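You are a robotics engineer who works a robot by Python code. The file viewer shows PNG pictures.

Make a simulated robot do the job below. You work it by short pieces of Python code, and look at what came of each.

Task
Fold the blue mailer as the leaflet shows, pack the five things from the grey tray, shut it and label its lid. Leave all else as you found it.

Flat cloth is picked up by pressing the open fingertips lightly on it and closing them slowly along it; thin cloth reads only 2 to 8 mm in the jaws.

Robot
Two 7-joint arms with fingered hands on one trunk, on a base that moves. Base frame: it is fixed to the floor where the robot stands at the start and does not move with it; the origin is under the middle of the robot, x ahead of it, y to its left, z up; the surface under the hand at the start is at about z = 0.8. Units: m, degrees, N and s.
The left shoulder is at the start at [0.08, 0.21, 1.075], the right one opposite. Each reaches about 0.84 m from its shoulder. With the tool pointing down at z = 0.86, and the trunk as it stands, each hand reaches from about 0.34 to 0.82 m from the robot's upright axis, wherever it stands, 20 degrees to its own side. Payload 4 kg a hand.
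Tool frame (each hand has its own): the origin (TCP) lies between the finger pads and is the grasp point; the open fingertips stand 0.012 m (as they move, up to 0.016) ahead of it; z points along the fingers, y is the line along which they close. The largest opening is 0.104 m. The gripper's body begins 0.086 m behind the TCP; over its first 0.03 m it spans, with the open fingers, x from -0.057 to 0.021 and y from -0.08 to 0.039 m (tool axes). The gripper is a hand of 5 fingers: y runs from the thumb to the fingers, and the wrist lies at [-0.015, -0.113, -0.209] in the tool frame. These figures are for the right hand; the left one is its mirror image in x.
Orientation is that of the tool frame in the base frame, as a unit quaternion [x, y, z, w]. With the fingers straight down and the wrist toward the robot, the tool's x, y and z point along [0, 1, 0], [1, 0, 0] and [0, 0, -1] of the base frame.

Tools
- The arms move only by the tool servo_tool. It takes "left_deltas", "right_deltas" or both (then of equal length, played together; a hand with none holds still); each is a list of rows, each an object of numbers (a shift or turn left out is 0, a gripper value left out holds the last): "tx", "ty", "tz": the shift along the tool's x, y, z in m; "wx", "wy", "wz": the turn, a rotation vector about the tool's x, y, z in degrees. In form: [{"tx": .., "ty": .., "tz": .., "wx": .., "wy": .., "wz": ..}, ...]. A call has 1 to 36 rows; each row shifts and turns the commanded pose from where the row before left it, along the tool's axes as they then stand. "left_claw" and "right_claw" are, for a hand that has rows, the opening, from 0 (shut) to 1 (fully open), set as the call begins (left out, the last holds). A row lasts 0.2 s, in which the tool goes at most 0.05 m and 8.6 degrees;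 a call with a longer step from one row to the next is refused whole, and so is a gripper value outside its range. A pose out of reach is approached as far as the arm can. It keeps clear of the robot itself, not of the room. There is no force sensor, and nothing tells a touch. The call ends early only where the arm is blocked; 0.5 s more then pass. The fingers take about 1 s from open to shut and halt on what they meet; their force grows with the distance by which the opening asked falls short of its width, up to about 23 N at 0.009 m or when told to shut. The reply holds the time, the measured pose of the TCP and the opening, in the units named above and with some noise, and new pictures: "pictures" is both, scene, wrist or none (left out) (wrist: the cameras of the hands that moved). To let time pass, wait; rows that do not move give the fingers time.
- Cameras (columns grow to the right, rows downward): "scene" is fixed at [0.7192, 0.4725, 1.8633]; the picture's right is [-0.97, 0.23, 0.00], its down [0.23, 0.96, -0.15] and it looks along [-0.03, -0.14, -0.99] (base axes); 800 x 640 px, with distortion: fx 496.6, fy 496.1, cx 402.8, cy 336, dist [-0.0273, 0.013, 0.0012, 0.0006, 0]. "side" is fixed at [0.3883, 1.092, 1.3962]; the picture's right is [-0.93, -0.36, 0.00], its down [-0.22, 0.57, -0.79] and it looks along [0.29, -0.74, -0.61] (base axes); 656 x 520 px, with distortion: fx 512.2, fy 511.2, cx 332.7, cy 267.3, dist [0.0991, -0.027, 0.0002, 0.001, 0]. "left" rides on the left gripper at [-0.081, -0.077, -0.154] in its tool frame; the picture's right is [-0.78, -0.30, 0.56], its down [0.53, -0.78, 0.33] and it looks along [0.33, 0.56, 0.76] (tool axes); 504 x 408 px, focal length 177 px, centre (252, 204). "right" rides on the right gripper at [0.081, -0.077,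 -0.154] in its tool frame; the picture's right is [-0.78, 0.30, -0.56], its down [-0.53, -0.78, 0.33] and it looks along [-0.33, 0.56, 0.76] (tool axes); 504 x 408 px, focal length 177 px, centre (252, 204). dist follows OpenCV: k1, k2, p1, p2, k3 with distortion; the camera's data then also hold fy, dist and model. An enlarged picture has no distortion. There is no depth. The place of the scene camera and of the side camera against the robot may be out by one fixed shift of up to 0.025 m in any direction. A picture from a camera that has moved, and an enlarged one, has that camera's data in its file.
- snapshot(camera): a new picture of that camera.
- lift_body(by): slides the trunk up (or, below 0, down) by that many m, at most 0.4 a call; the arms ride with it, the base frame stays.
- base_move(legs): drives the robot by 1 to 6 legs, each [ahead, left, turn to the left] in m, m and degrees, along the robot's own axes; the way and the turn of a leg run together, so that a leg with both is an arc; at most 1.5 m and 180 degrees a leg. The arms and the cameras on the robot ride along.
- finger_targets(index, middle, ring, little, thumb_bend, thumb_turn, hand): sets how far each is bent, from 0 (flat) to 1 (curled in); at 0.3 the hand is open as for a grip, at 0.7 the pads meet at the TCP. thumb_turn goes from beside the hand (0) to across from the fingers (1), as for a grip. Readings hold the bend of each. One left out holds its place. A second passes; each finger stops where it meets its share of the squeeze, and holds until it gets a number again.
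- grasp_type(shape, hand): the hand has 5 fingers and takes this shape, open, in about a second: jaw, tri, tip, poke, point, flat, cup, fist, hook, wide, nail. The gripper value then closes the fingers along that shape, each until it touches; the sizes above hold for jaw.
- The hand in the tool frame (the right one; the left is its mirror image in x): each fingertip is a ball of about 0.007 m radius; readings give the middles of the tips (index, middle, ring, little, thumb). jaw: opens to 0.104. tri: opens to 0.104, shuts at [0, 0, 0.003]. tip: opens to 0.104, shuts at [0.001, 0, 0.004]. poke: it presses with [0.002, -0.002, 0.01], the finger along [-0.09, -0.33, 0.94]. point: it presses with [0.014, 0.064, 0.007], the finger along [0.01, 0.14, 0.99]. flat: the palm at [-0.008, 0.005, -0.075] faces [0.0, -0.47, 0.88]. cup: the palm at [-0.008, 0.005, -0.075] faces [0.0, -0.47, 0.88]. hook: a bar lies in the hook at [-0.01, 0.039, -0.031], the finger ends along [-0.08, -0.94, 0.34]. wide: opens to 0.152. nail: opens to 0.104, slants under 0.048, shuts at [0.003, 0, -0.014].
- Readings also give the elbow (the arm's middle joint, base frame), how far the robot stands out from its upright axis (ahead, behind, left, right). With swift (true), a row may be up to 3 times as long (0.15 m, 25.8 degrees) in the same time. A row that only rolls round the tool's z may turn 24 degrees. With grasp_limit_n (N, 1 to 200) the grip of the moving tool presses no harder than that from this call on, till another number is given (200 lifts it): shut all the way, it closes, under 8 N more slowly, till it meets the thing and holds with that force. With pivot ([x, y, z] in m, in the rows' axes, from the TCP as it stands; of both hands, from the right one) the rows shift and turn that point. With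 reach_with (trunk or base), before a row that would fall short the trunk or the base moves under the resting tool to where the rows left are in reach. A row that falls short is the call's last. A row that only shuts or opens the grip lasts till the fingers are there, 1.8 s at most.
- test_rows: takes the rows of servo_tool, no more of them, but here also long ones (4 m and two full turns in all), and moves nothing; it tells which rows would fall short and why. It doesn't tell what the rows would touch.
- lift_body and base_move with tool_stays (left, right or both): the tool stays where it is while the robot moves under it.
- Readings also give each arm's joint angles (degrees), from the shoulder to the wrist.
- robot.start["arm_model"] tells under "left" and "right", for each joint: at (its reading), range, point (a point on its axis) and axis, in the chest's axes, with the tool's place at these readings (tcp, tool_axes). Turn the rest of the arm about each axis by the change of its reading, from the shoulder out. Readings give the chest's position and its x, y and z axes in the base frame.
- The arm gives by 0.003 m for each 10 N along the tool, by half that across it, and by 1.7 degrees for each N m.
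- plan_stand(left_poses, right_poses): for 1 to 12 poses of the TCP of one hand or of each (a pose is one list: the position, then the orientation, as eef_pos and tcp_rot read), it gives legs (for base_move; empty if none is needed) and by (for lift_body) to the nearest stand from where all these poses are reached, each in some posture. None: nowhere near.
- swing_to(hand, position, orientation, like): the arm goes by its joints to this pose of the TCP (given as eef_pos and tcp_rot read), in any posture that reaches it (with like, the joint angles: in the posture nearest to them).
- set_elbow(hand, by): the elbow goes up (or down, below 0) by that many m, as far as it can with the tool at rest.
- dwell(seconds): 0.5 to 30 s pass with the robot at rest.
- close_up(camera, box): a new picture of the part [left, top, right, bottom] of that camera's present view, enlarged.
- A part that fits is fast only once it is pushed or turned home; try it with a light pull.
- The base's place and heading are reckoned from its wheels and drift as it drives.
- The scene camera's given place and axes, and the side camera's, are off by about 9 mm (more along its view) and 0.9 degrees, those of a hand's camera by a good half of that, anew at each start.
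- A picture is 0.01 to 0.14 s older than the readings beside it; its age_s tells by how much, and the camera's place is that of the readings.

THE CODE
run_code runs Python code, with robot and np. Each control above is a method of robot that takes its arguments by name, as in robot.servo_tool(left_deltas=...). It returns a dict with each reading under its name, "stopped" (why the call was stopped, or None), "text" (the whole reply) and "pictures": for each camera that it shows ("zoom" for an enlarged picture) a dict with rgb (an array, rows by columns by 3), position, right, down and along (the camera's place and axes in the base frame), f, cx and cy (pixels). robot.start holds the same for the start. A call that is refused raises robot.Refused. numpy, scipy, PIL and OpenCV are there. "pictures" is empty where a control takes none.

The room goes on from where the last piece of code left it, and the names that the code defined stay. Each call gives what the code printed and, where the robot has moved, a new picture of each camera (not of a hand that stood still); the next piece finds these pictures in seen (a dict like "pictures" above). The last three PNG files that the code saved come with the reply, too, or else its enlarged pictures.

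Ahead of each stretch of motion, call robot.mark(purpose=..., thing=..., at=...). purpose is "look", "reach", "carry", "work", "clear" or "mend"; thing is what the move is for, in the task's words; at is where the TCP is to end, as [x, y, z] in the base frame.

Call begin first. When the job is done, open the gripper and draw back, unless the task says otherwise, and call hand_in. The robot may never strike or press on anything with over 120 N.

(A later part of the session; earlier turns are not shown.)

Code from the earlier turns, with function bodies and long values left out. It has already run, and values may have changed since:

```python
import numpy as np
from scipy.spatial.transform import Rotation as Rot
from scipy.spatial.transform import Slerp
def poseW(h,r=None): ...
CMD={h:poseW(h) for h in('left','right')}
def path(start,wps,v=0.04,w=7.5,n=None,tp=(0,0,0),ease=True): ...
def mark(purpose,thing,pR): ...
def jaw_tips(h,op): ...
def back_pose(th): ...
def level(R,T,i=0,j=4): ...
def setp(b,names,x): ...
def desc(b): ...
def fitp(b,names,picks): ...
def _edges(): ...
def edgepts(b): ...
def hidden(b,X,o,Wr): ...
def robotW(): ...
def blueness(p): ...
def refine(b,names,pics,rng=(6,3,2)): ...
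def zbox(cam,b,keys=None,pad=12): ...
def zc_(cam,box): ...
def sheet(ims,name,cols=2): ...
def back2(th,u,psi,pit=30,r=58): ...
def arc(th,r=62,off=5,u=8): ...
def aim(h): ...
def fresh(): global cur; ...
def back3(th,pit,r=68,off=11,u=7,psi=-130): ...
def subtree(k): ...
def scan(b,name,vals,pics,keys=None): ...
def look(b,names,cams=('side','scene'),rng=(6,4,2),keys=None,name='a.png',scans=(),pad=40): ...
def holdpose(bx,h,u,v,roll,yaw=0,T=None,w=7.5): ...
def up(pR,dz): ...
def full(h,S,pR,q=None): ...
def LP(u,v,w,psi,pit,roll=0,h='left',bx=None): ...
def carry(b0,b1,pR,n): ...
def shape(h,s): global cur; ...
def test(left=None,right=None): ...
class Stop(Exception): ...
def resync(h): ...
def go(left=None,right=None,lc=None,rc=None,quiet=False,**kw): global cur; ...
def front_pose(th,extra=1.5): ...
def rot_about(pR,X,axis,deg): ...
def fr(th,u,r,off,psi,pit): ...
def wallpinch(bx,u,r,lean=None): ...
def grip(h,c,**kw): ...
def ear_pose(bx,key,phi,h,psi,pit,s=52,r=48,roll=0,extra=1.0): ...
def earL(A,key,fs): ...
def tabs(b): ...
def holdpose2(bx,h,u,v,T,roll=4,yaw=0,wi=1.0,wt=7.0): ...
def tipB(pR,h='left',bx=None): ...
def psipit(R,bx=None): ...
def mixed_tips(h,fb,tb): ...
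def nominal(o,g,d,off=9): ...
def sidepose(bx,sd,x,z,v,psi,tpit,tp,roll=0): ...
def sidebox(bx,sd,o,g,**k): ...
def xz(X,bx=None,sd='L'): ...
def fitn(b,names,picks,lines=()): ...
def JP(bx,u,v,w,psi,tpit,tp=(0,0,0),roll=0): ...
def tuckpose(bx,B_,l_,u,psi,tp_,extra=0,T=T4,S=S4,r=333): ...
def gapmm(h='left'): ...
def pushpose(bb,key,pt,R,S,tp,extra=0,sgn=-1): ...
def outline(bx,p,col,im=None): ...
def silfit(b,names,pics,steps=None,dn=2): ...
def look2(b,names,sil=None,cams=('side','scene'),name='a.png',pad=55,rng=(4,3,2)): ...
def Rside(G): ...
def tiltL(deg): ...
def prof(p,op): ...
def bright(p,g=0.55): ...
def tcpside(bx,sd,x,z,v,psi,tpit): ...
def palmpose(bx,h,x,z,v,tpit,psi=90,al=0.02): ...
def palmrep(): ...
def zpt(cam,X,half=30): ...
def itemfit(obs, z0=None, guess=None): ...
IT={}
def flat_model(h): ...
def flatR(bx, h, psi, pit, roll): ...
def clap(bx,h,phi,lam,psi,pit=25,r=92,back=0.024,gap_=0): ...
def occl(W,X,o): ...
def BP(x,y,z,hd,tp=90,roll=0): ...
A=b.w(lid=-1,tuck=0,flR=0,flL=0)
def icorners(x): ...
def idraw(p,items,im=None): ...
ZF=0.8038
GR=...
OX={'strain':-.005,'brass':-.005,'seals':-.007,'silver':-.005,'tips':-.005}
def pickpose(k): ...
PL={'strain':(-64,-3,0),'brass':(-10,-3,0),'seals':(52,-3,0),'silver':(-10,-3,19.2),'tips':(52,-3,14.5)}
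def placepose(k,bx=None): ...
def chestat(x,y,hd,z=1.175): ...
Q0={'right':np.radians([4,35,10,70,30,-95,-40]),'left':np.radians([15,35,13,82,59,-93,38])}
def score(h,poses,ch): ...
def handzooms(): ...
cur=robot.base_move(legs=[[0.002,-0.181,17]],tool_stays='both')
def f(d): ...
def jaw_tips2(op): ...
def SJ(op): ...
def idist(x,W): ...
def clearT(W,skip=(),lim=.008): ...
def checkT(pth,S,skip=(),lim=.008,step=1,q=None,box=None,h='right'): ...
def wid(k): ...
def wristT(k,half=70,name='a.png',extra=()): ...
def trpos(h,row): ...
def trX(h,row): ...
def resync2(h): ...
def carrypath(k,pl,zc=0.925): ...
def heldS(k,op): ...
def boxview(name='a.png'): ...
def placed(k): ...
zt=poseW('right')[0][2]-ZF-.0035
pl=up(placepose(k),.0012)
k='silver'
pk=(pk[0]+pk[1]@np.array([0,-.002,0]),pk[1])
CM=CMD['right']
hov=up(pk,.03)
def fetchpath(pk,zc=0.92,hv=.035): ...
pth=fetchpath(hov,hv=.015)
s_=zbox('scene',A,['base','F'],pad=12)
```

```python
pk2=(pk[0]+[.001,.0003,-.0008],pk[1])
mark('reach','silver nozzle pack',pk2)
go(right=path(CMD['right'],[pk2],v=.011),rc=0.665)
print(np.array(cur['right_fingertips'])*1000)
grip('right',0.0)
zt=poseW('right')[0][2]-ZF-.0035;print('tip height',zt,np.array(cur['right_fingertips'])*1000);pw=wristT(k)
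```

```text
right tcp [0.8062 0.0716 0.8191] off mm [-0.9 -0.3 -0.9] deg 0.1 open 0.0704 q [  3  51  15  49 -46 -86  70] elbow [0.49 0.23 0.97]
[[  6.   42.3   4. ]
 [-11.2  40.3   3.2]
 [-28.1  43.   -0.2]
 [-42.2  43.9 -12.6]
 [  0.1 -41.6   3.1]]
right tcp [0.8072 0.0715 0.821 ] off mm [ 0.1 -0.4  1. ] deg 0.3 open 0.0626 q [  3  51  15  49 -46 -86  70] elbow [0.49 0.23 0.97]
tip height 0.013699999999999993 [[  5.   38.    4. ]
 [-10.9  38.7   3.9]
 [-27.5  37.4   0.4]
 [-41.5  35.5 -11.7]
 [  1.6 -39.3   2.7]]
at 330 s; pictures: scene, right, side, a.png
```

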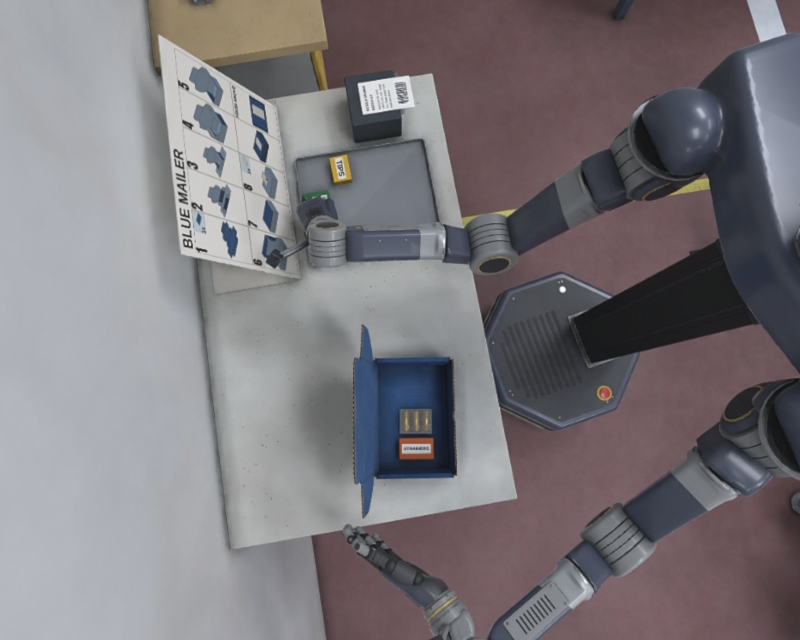

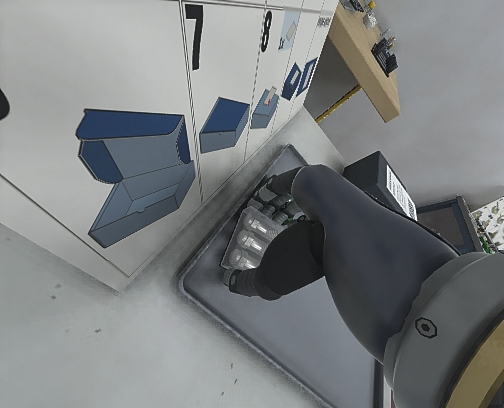

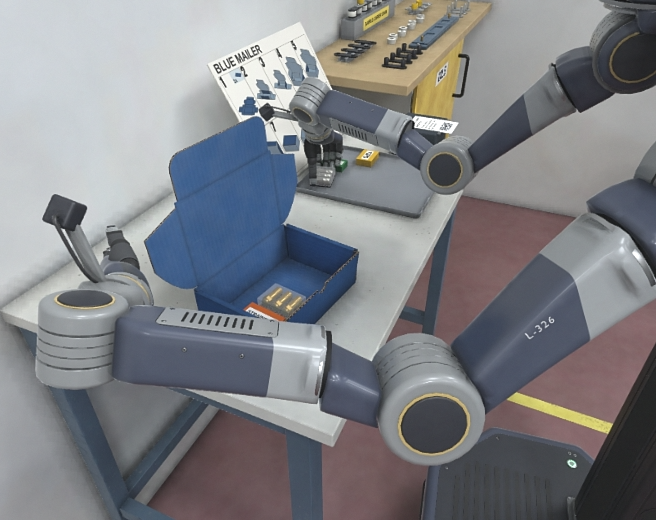

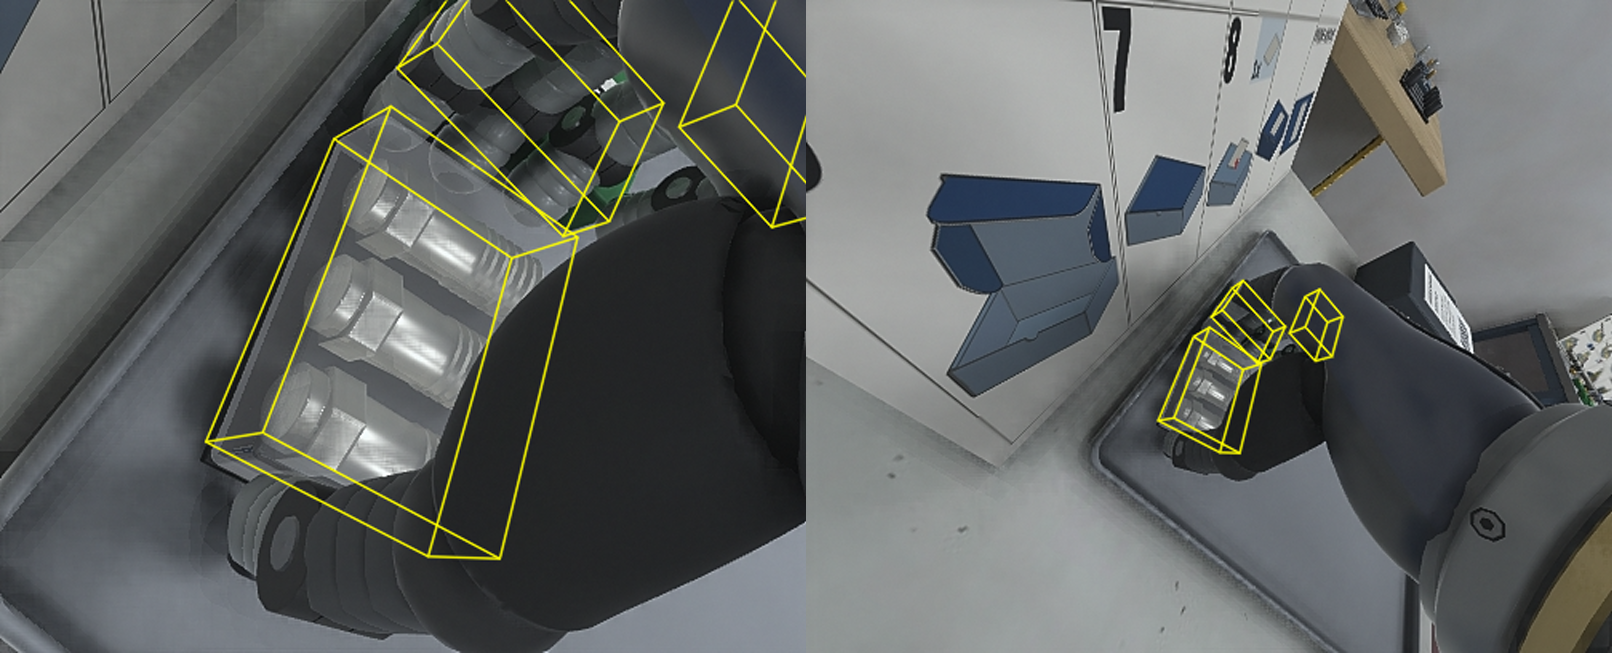

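```python
GR[k]=(GR[k][0],GR[k][1],13.0);OX[k]=-.0105
PL['silver']=(46,-3,0)
pl=up(placepose(k),.0003);pth=carrypath(k,pl)
checkT(pth,heldS(k,.62),skip=(k,),lim=.010)
```

```text
0 [  3  51  15  49 -47 -87  70]   | cam-rimfar:2.7 ring-seals:7.6 itip-rimfar:8.4 middle-seals:8.5 cam-tray:8.9 
1 [  2  53  16  51 -48 -89  68]   |  
2 [  0  51  16  59 -47 -91  60]   |  
3 [ -5  47  17  71 -45 -95  52]   |  
4 [ -9  43  17  81 -44 -97  46]   |  
5 [ -14   39   17   89  -42 -100   40]   |  
6 [ -19   35   17   97  -40 -102   36]   |  
7 [ -24   31   17  104  -39 -104   33]   |  
8 [ -29   29   17  109  -38 -106   30]   |  
9 [ -34   28   16  111  -36 -107   28]   |  
10 [ -38   28   16  111  -35 -106   27]   |  
11 [ -42   32   15  105  -37 -105   30]   |  
12 [ -44   36   15   96  -38 -101   34]   |  
13 [-46  40  15  88 -38 -98  36]   |  
14 [-47  41  16  85 -38 -96  36]   |  
15 [-47  38  18  84 -38 -92  37]   |  
16 [-48  35  19  82 -37 -88  40]   |  
17 [-49  33  19  81 -37 -85  42]   | cam-brass:6.7 
18 [-49  32  20  80 -37 -83  43]  cam-base:2.9 cam-table:5.9 middle-base:8.4 itip-base:9.0 thumb-base:9.2 | cam-brass:6.7 itip-brass:9.6 
19 [-49  32  20  80 -37 -83  43]  cam-base:-0.7 cam-table:2.3 middle-base:4.8 itip-base:5.5 thumb-base:5.7 middle-table:7.8 itip-table:8.5 | cam-brass:6.7 itip-brass:9.6
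at 330 s; pictures: none, as the robot has not moved
```

```python
mark('carry','silver nozzle pack',pl)
go(right=pth);print(np.round(A.B(poseW('right')[0]),1));boxview()
pt3=zc_('scene',[290,135,370,230]);pt4=zc_('side',[315,135,390,195])
sheet([idraw(pt3,[IT['seals'],IT['tips']]),idraw(pt4,[IT['seals'],IT['tips']])],'b.png')
```

```text
right tcp [0.6849 0.4719 0.8211] off mm [ 0.5 -0.9  1.5] deg 0.2 open 0.0607 q [-33  31  -3  80 -28 -88  50] elbow [0.37 0.3  0.91]
[36.2 -2.3 21.3]
at 335 s; pictures: scene, right, side, a.png, b.png
```

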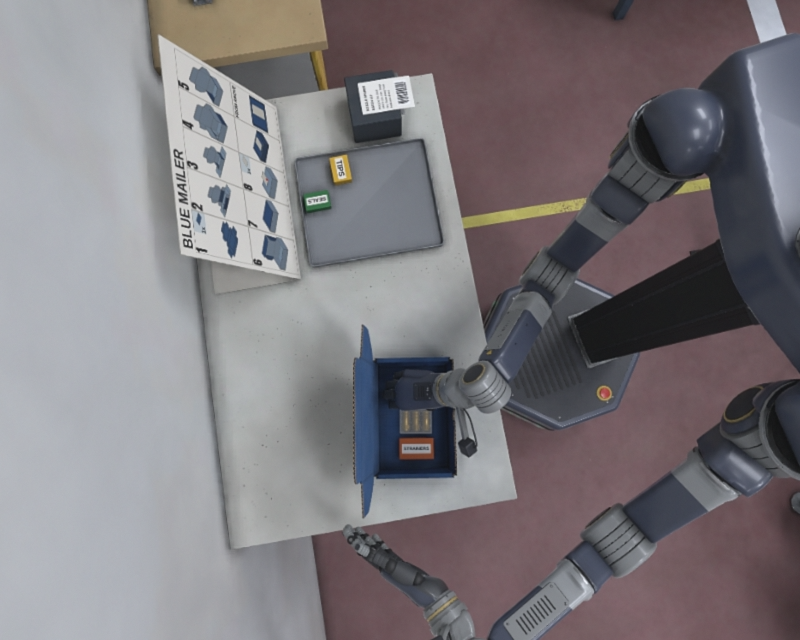

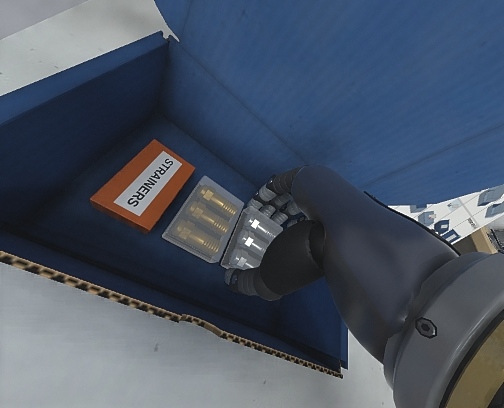

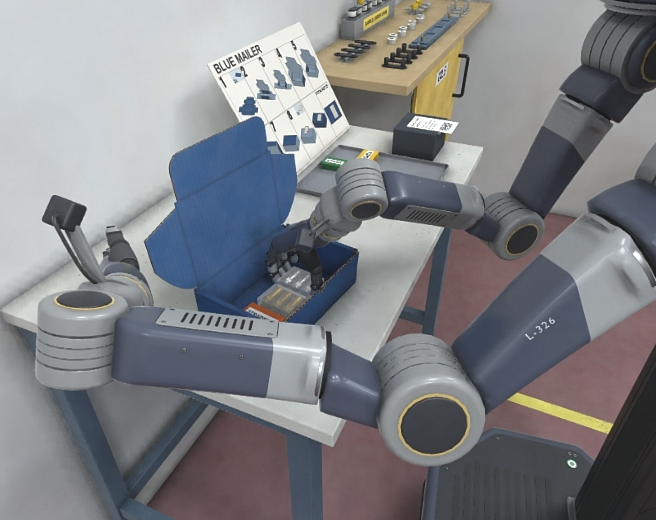

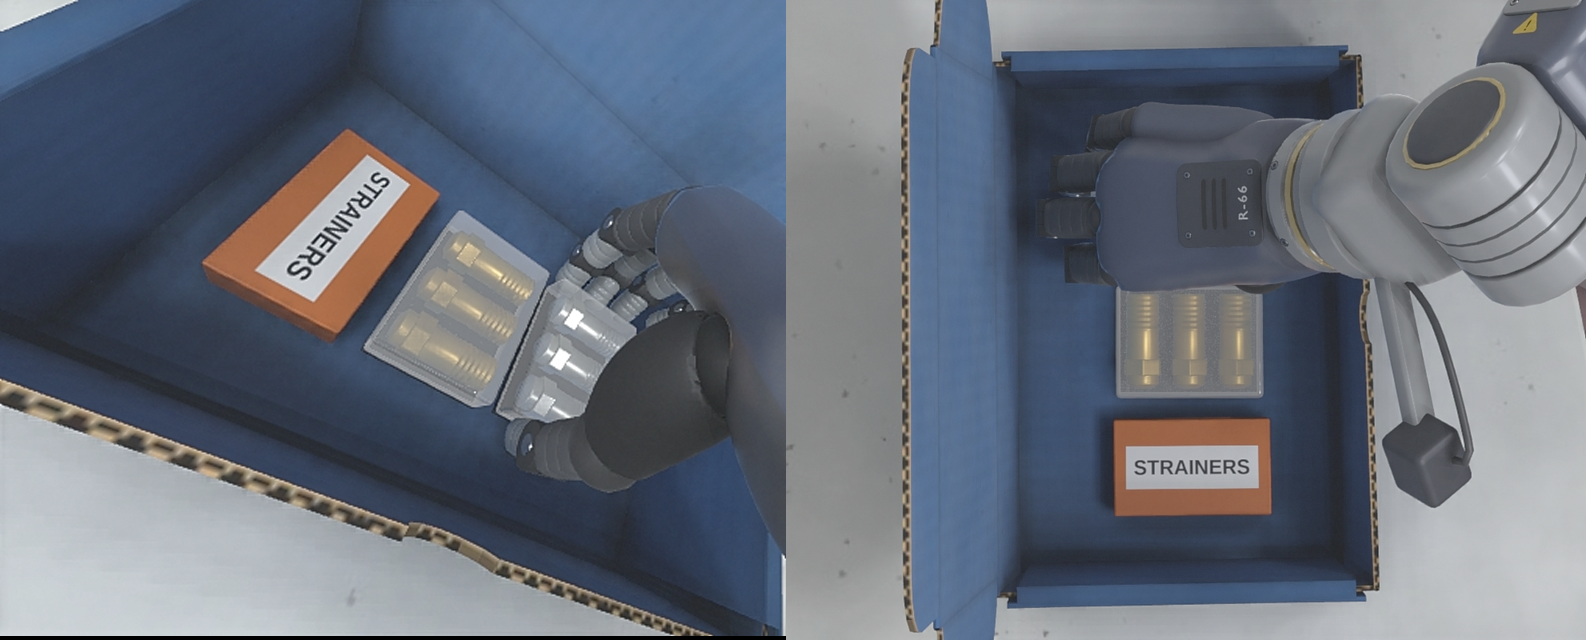

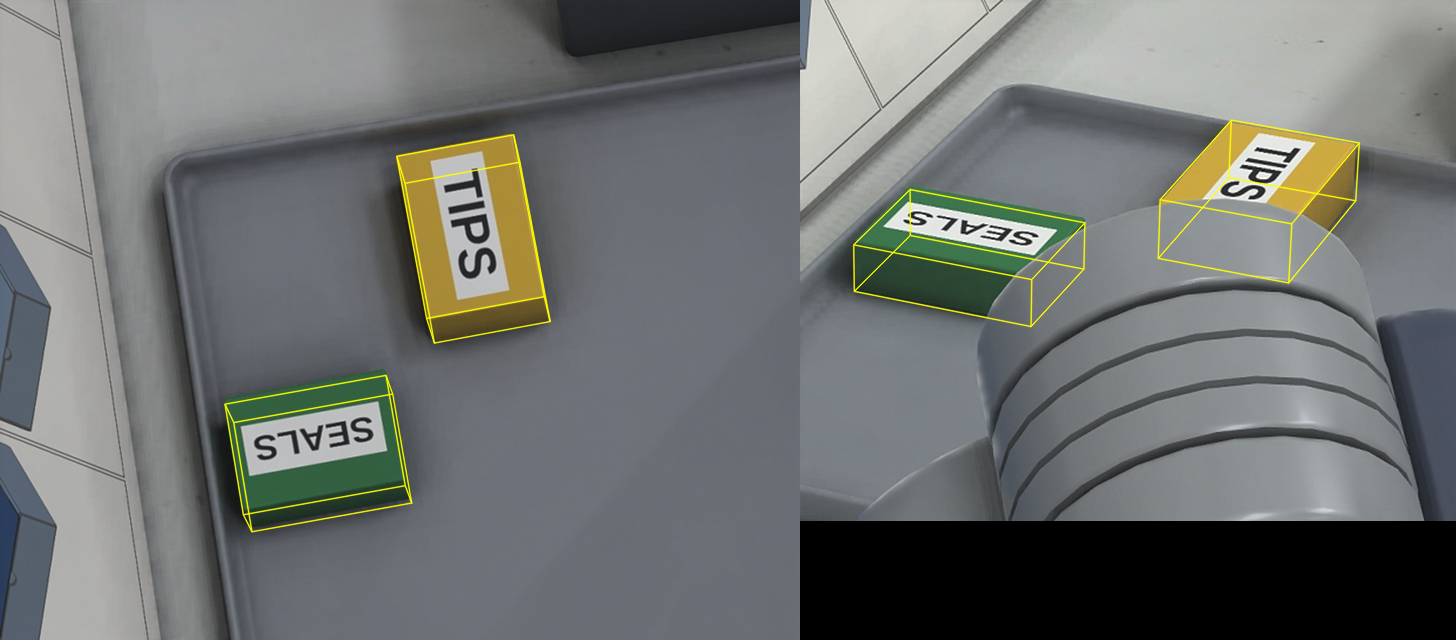

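```python
placed('silver');IT['seals'][1]-=.0015
k='seals';OX[k]=-.004;GR[k]=(-92.4,'S',9.5);pk=pickpose(k)
pth=fetchpath(pk);print(len(pth));checkT(pth,SJ(.70),lim=.014,step=1)
```

```text
21
0 [-33  31  -3  80 -28 -88  49]  middle-base:12.1 itip-base:12.8 thumb-base:13.0 | itip-silver:4.5 middle-silver:4.5 thumb-silver:4.7 ring-silver:5.9 itip-brass:11.7 index-silver:13.2 
1 [-34  33  -2  82 -28 -91  47]   |  
2 [-34  37  -1  84 -28 -96  44]   |  
3 [-35  39  -1  85 -29 -99  43]   |  
4 [ -35   37    1   91  -31 -102   41]   |  
5 [ -34   32    3  100  -32 -106   37]   |  
6 [ -32   28    6  108  -32 -107   33]   |  
7 [ -30   26    9  111  -34 -108   31]   |  
8 [ -29   27   13  111  -36 -108   32]   |  
9 [ -27   28   17  109  -39 -106   33]   |  
10 [ -24   31   20  105  -42 -104   34]   |  
11 [ -22   34   24   99  -45 -102   36]   |  
12 [-19  38  27  92 -48 -99  39]   |  
13 [-15  43  30  84 -52 -96  43]   |  
14 [-12  47  32  76 -56 -93  48]   |  
15 [ -7  52  34  67 -59 -90  53]   |  
16 [ -1  56  35  55 -62 -86  60]   |  
17 [  4  60  36  44 -65 -83  68]   |  
18 [  5  60  36  40 -66 -82  72]   |  
19 [  5  60  37  39 -66 -80  74]  middle-table:13.4 | middle-tray:9.4 itip-tray:10.1 thumb-tray:10.3 little-tips:12.8 ring-tips:13.4 ring-tray:13.4 
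20 [  5  59  37  37 -67 -80  75]  middle-table:5.1 itip-table:5.8 thumb-table:6.0 ring-table:9.1 | middle-tray:1.1 itip-tray:1.8 thumb-tray:2.0 little-tips:5.1 ring-tray:5.1 ring-tips:12.7
at 335 s; pictures: none, as the robot has not moved
```

```python
GR[k]=(-92.4,'S',10.2);pk=pickpose(k);pth=fetchpath(pk)
mark('clear','silver nozzle pack',up(CMD['right'],.1))
grip('right',0.68,quiet=True)
mark('reach','green SEALS box',pk)
go(right=pth)
zt=poseW('right')[0][2]-ZF-.0035;print('tip height',zt)
if zt<.0122:
    grip('right',0.0);zt=poseW('right')[0][2]-ZF-.0035;print('tip height',zt,np.array(cur['right_fingertips'])*1000)
pw=wristT(k)
s_=zbox('scene',A,['base','F'],pad=12);sheet([A.draw(dict(s_,rgb=idraw(s_,[IT['strain'],IT['brass'],IT['silver']])))],'b.png')
```

```text
right tcp [ 0.7982 -0.0043  0.8177] off mm [ 0.4 -0.3  0.2] deg 0.2 open 0.0715 q [ 11  56  17  40 -50 -85  77] elbow [0.5  0.2  0.99]
tip height 0.010400000000000024
right tcp [ 0.7983 -0.0043  0.8177] off mm [ 0.5 -0.3  0.2] deg 0.2 open 0.0347 q [ 11  56  17  40 -50 -85  77] elbow [0.5  0.2  0.99]
tip height 0.010400000000000024 [[  6.7  22.1   3.7]
 [-10.8  22.2   4.2]
 [-27.8  21.4  -0.2]
 [-43.3  18.9 -12.1]
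 [  0.6 -28.5   3.2]]
at 344 s; pictures: scene, right, side, a.png, b.png
```

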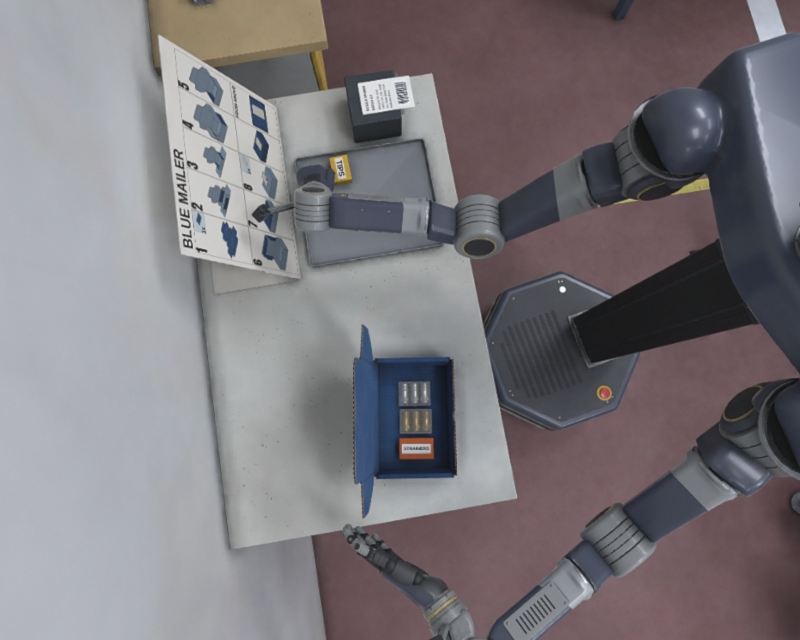

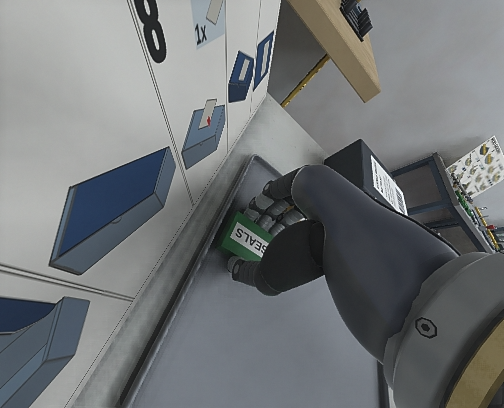

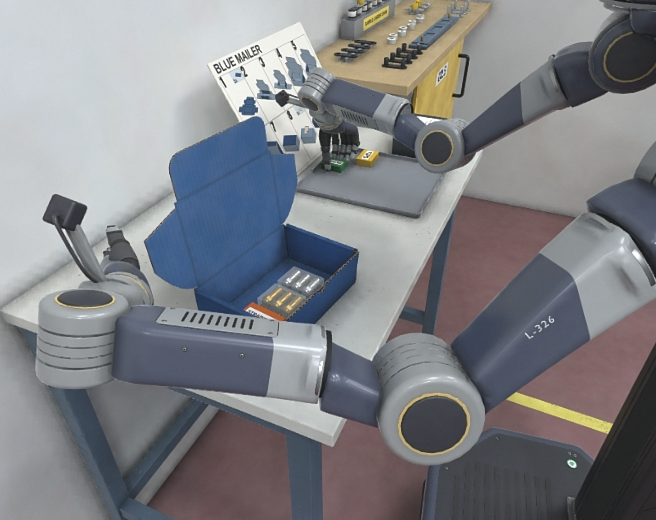

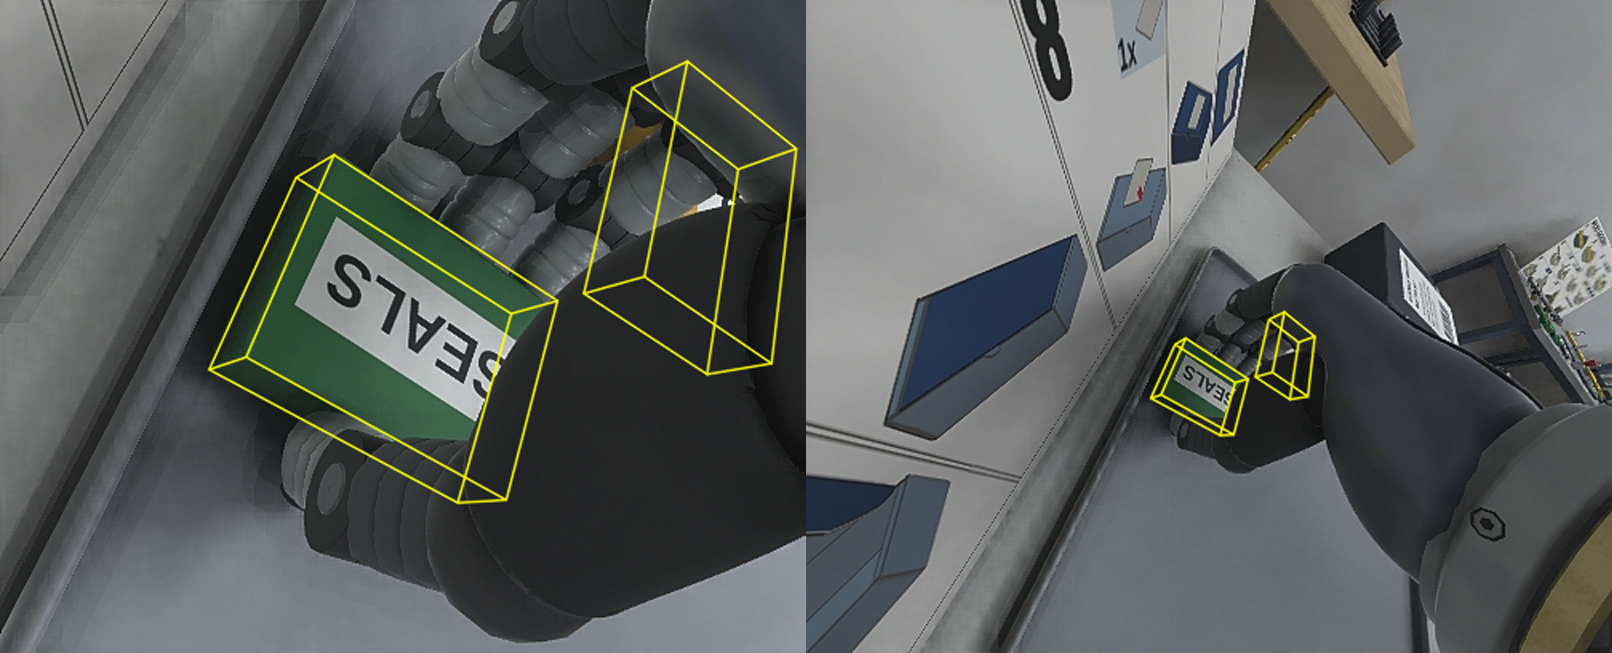

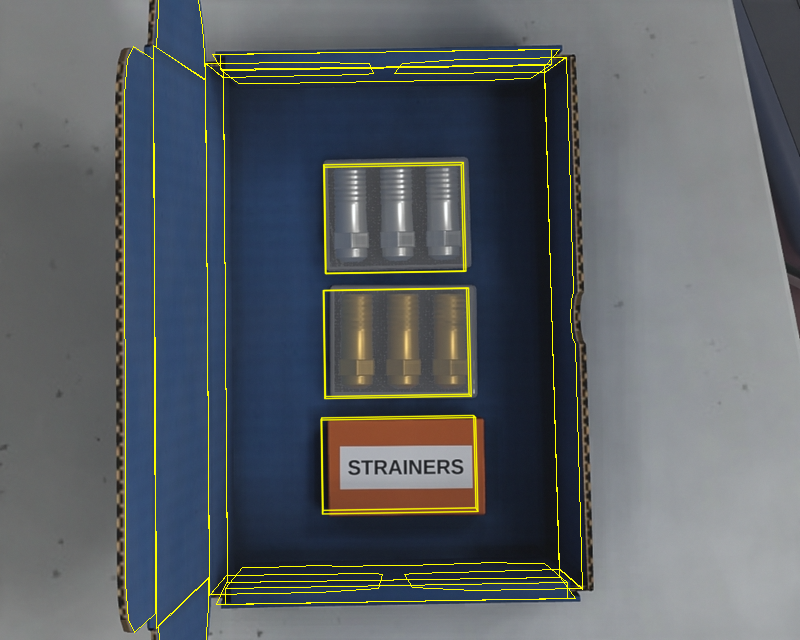

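```python
GR[k]=(-92.4,'S',10.4);PL['seals']=(-13,-2,19.2);PL['tips']=(48,-3,20.4)
pl=up(placepose(k),.0008);pth=carrypath(k,pl)
checkT(pth[-6:],heldS(k,.36),skip=(k,),lim=.008)
mark('carry','green SEALS box',pl)
go(right=pth);print(np.round(A.B(poseW('right')[0]),1));boxview()
```

```text
0 [-39  47  -1  75 -31 -98  47]   |  
1 [-39  46   0  73 -31 -96  47]   |  
2 [-40  43   1  72 -31 -92  50]   |  
3 [-40  41   1  71 -31 -89  51]   |  
4 [-41  40   2  70 -32 -87  52]   | cam-brass:3.1 middle-brass:6.1 cam-strain:6.4 itip-brass:6.5 thumb-brass:6.7 cam-silver:6.9 
5 [-41  40   3  69 -32 -87  52]   | cam-brass:-0.2 middle-brass:2.7 itip-brass:3.1 thumb-brass:3.3 cam-strain:3.6 cam-silver:6.3 ring-brass:6.7 
right tcp [0.6964 0.5235 0.8362] off mm [-0.1 -0.4 -0.5] deg 0.4 open 0.0312 q [-37  39  -4  70 -28 -88  54] elbow [0.4  0.33 0.93]
[-16.6  -2.   36.4]
at 349 s; pictures: scene, right, side, a.png
```

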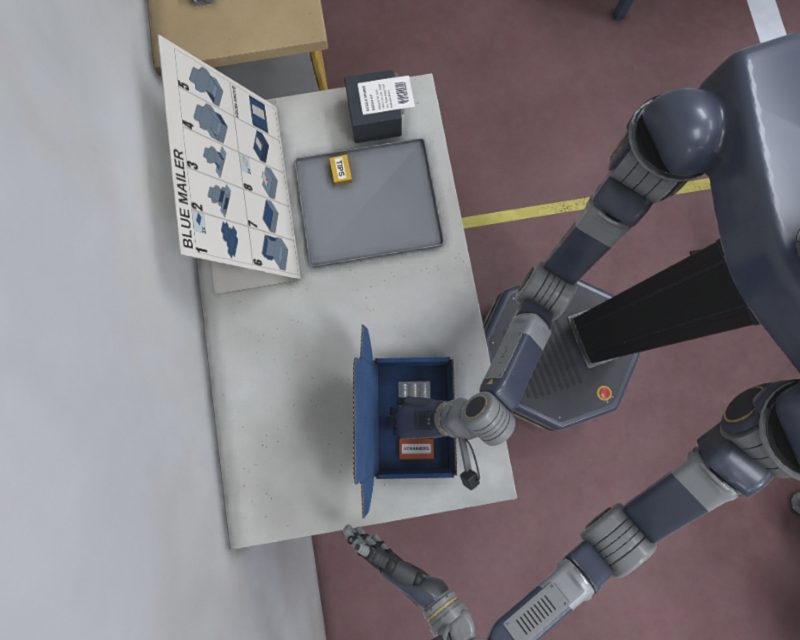

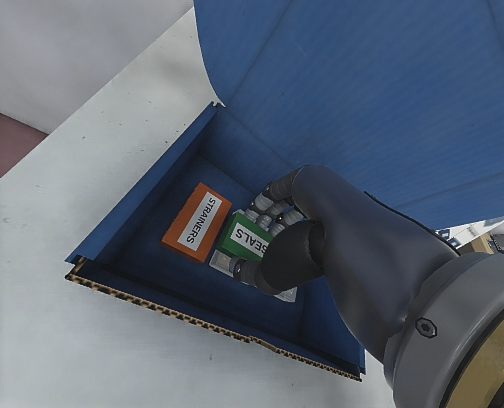

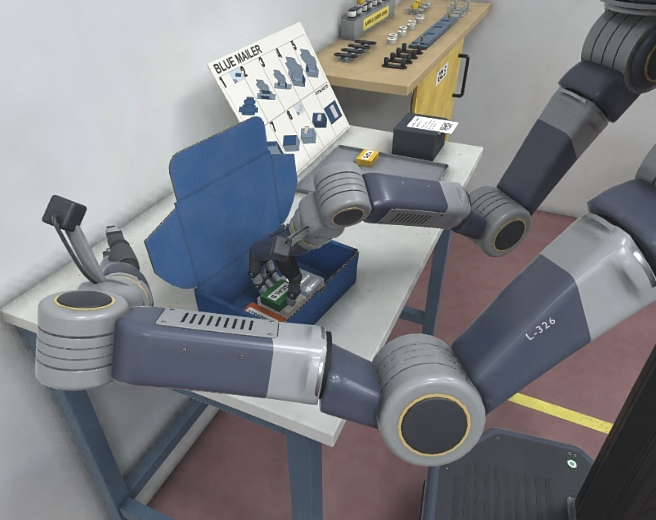

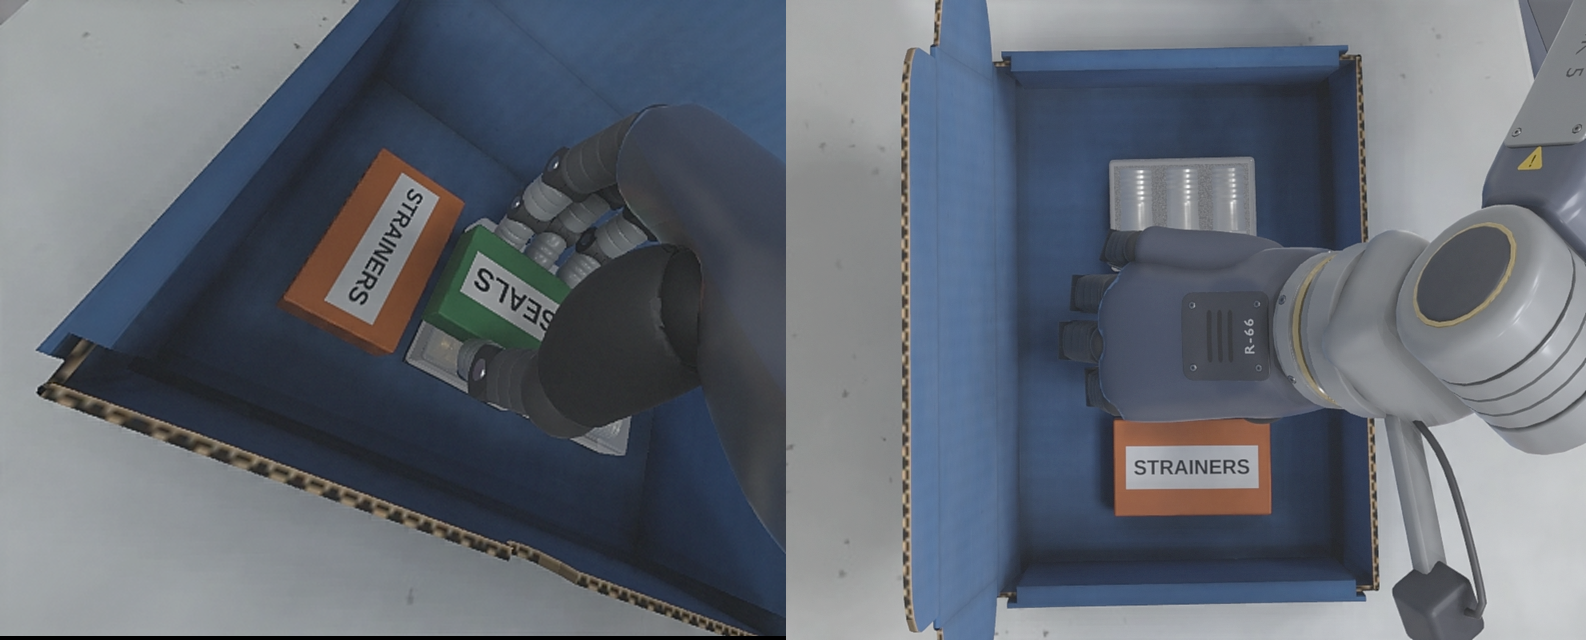

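```python
placed('seals')
k='tips';GR[k]=(-2.1,'S',11);pk=pickpose(k);pth=fetchpath(pk)
checkT(pth[-8:],SJ(.53),lim=.02)
mark('clear','green SEALS box',up(CMD['right'],.1))
grip('right',0.53,quiet=True)
mark('reach','yellow TIPS box',pk)
go(right=pth)
zt=poseW('right')[0][2]-ZF-.0035;print('tip height',zt)
if zt<.0145:
    grip('right',0.0);zt=poseW('right')[0][2]-ZF-.0035;print('tip height',zt,np.array(cur['right_fingertips'])*1000)
pw=wristT(k)
s_=zbox('scene',A,['base','F'],pad=12);sheet([A.draw(dict(s_,rgb=idraw(s_,[IT['strain'],IT['brass'],IT['silver'],IT['seals']])))],'b.png')
```

```text
0 [ 14  31  20 100   4 -95 -22]   |  
1 [ 19  34  21  95   6 -94 -28]   |  
2 [ 23  37  22  87   7 -91 -33]   |  
3 [ 28  41  23  79   9 -88 -39]   |  
4 [ 31  42  23  72  10 -84 -43]   |  
5 [ 31  41  23  71  10 -82 -43]   | middle-tips:14.1 itip-tips:14.5 thumb-tips:15.1 ring-tips:17.7 
6 [ 31  40  23  70  11 -80 -44]  middle-table:14.7 itip-table:15.3 thumb-table:15.5 ring-table:18.7 | itip-tips:7.4 middle-tips:7.4 thumb-tips:7.6 ring-tips:8.8 middle-tray:10.7 itip-tray:11.3 thumb-tray:11.5 ring-tray:14.7 
7 [ 31  39  23  69  11 -79 -45]  middle-table:6.5 itip-table:7.0 thumb-table:7.2 ring-table:10.5 | middle-tray:2.5 itip-tray:3.0 thumb-tray:3.2 ring-tray:6.5 itip-tips:7.4 middle-tips:7.4 thumb-tips:7.6 ring-tips:8.4 
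right tcp [ 0.728  -0.0608  0.8173] off mm [ 0.7 -1.3 -1. ] deg 0.4 open 0.056 q [ 30  40  25  69  10 -79 -46] elbow [0.43 0.15 0.93]
tip height 0.010000000000000068
right tcp [ 0.7253 -0.061   0.8177] off mm [-2.  -1.5 -0.6] deg 0.4 open 0.0346 q [ 30  39  25  69  10 -79 -46] elbow [0.43 0.15 0.93]
tip height 0.010400000000000024 [[  6.2  24.7   4.3]
 [-11.2  23.9   3.7]
 [-27.9  23.3   1.9]
 [-43.1  21.1 -11.7]
 [  1.1 -27.5   3.5]]
at 357 s; pictures: scene, right, side, a.png, b.png
```

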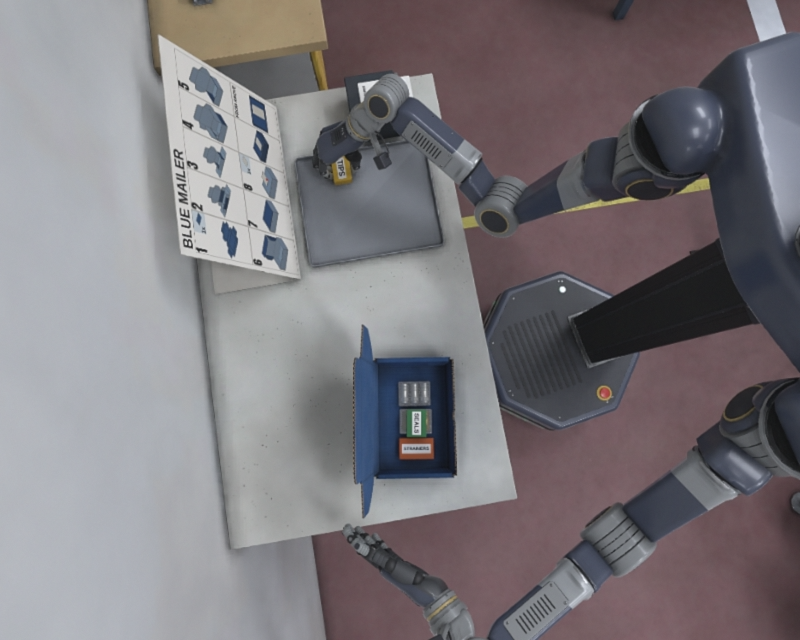

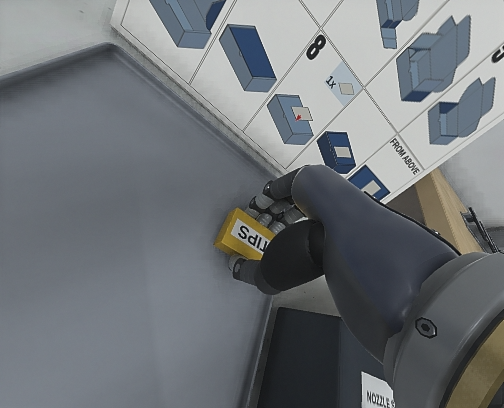

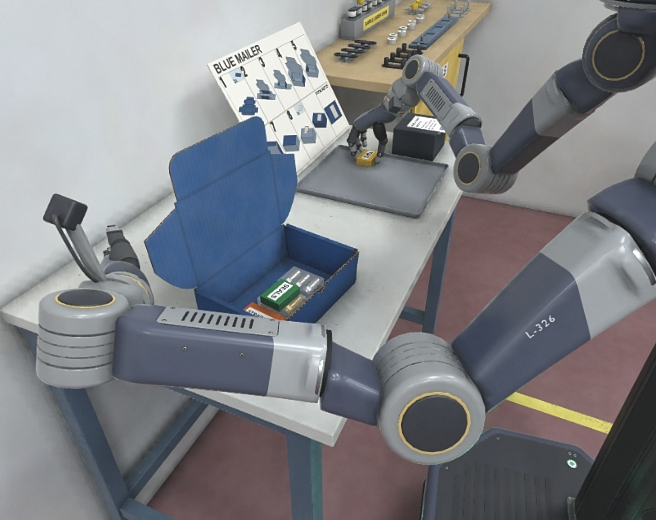

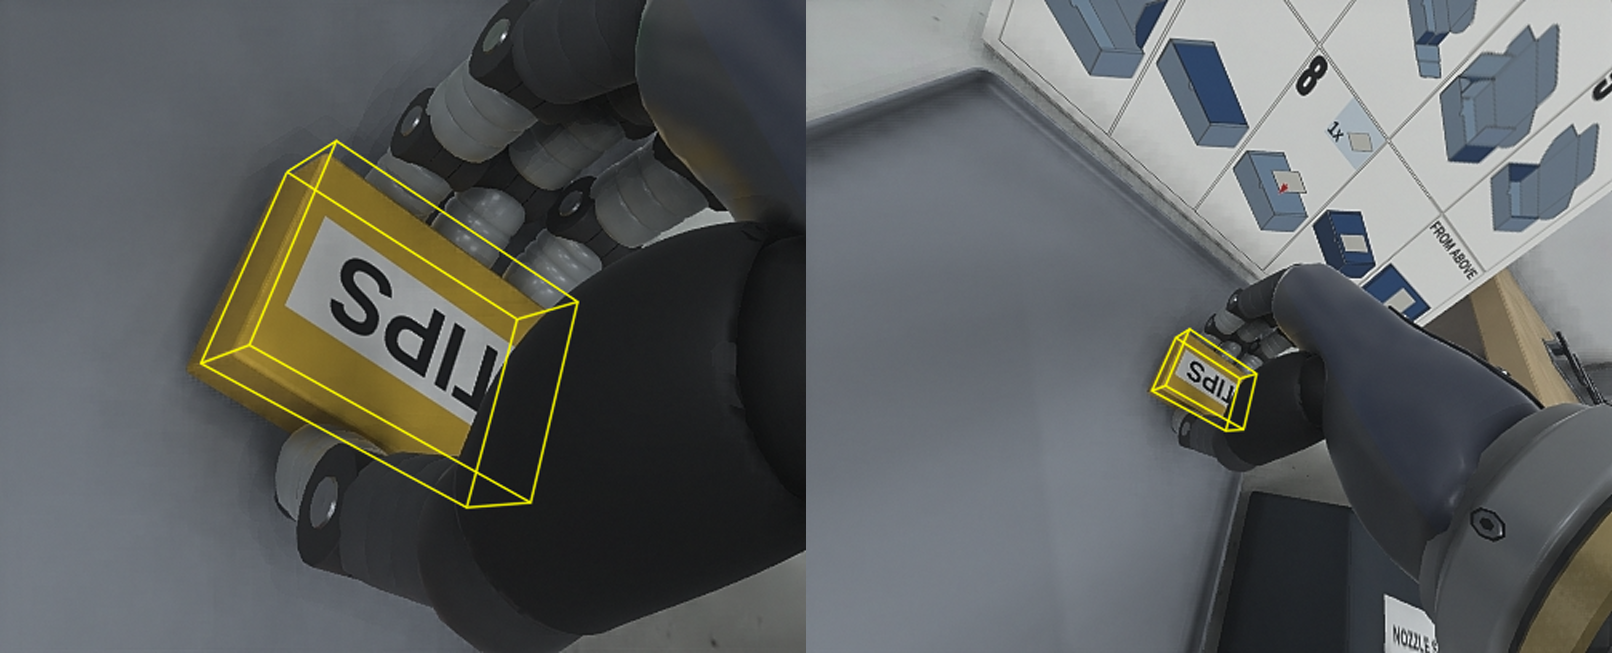

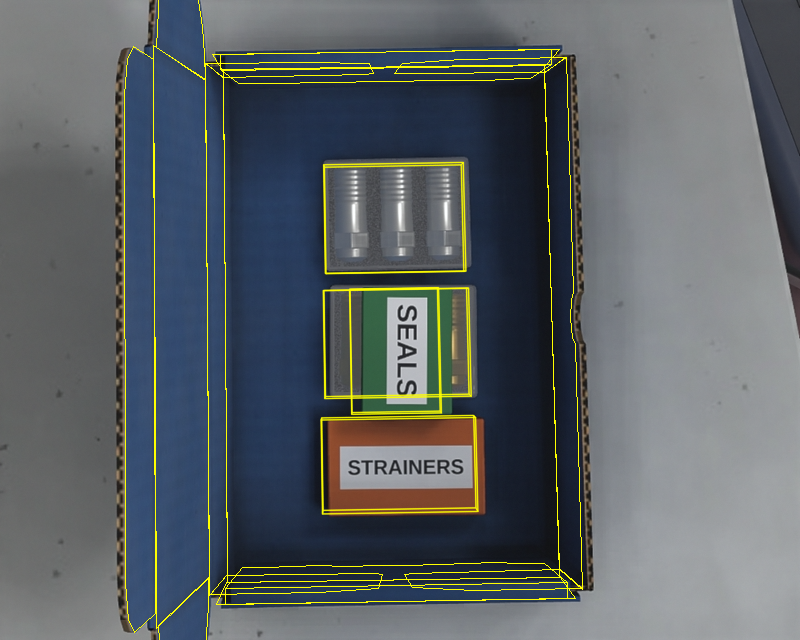

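```python
GR[k]=(-2.1,'S',10.5);OX[k]=-.004;PL['tips']=(49,-1,20.4)
pl=up(placepose(k),.0008);pth=carrypath(k,pl)
checkT(pth[-5:],heldS(k,.36),skip=(k,),lim=.010)
mark('carry','yellow TIPS box',pl)
go(right=pth);print(np.round(A.B(poseW('right')[0]),1));boxview()
z1=zc_('scene',[335,60,435,150]);z2=zc_('side',[385,100,475,170]);sheet([z1,z2],'b.png')
```

```text
0 [ -35   38    0   87  -29 -100   41]   |  
1 [-35  35   1  86 -29 -95  43]   |  
2 [-36  33   1  84 -29 -92  45]   | cam-seals:5.1 
3 [-36  32   2  83 -29 -90  45]   | cam-silver:3.1 cam-seals:4.2 middle-silver:6.2 itip-silver:6.6 cam-brass:6.7 thumb-silver:6.8 
4 [-36  31   3  83 -30 -89  46]  little-iR:9.9 | cam-silver:-0.2 middle-silver:2.8 itip-silver:3.2 thumb-silver:3.4 cam-seals:4.2 cam-brass:4.9 ring-silver:7.0 
right tcp [0.6846 0.4616 0.8382] off mm [ 0.2 -1.5  0.2] deg 0.2 open 0.035 q [-33  31  -2  84 -28 -90  47] elbow [0.37 0.3  0.91]
[46.4 -0.5 38.4]
at 363 s; pictures: scene, right, side, a.png, b.png
```

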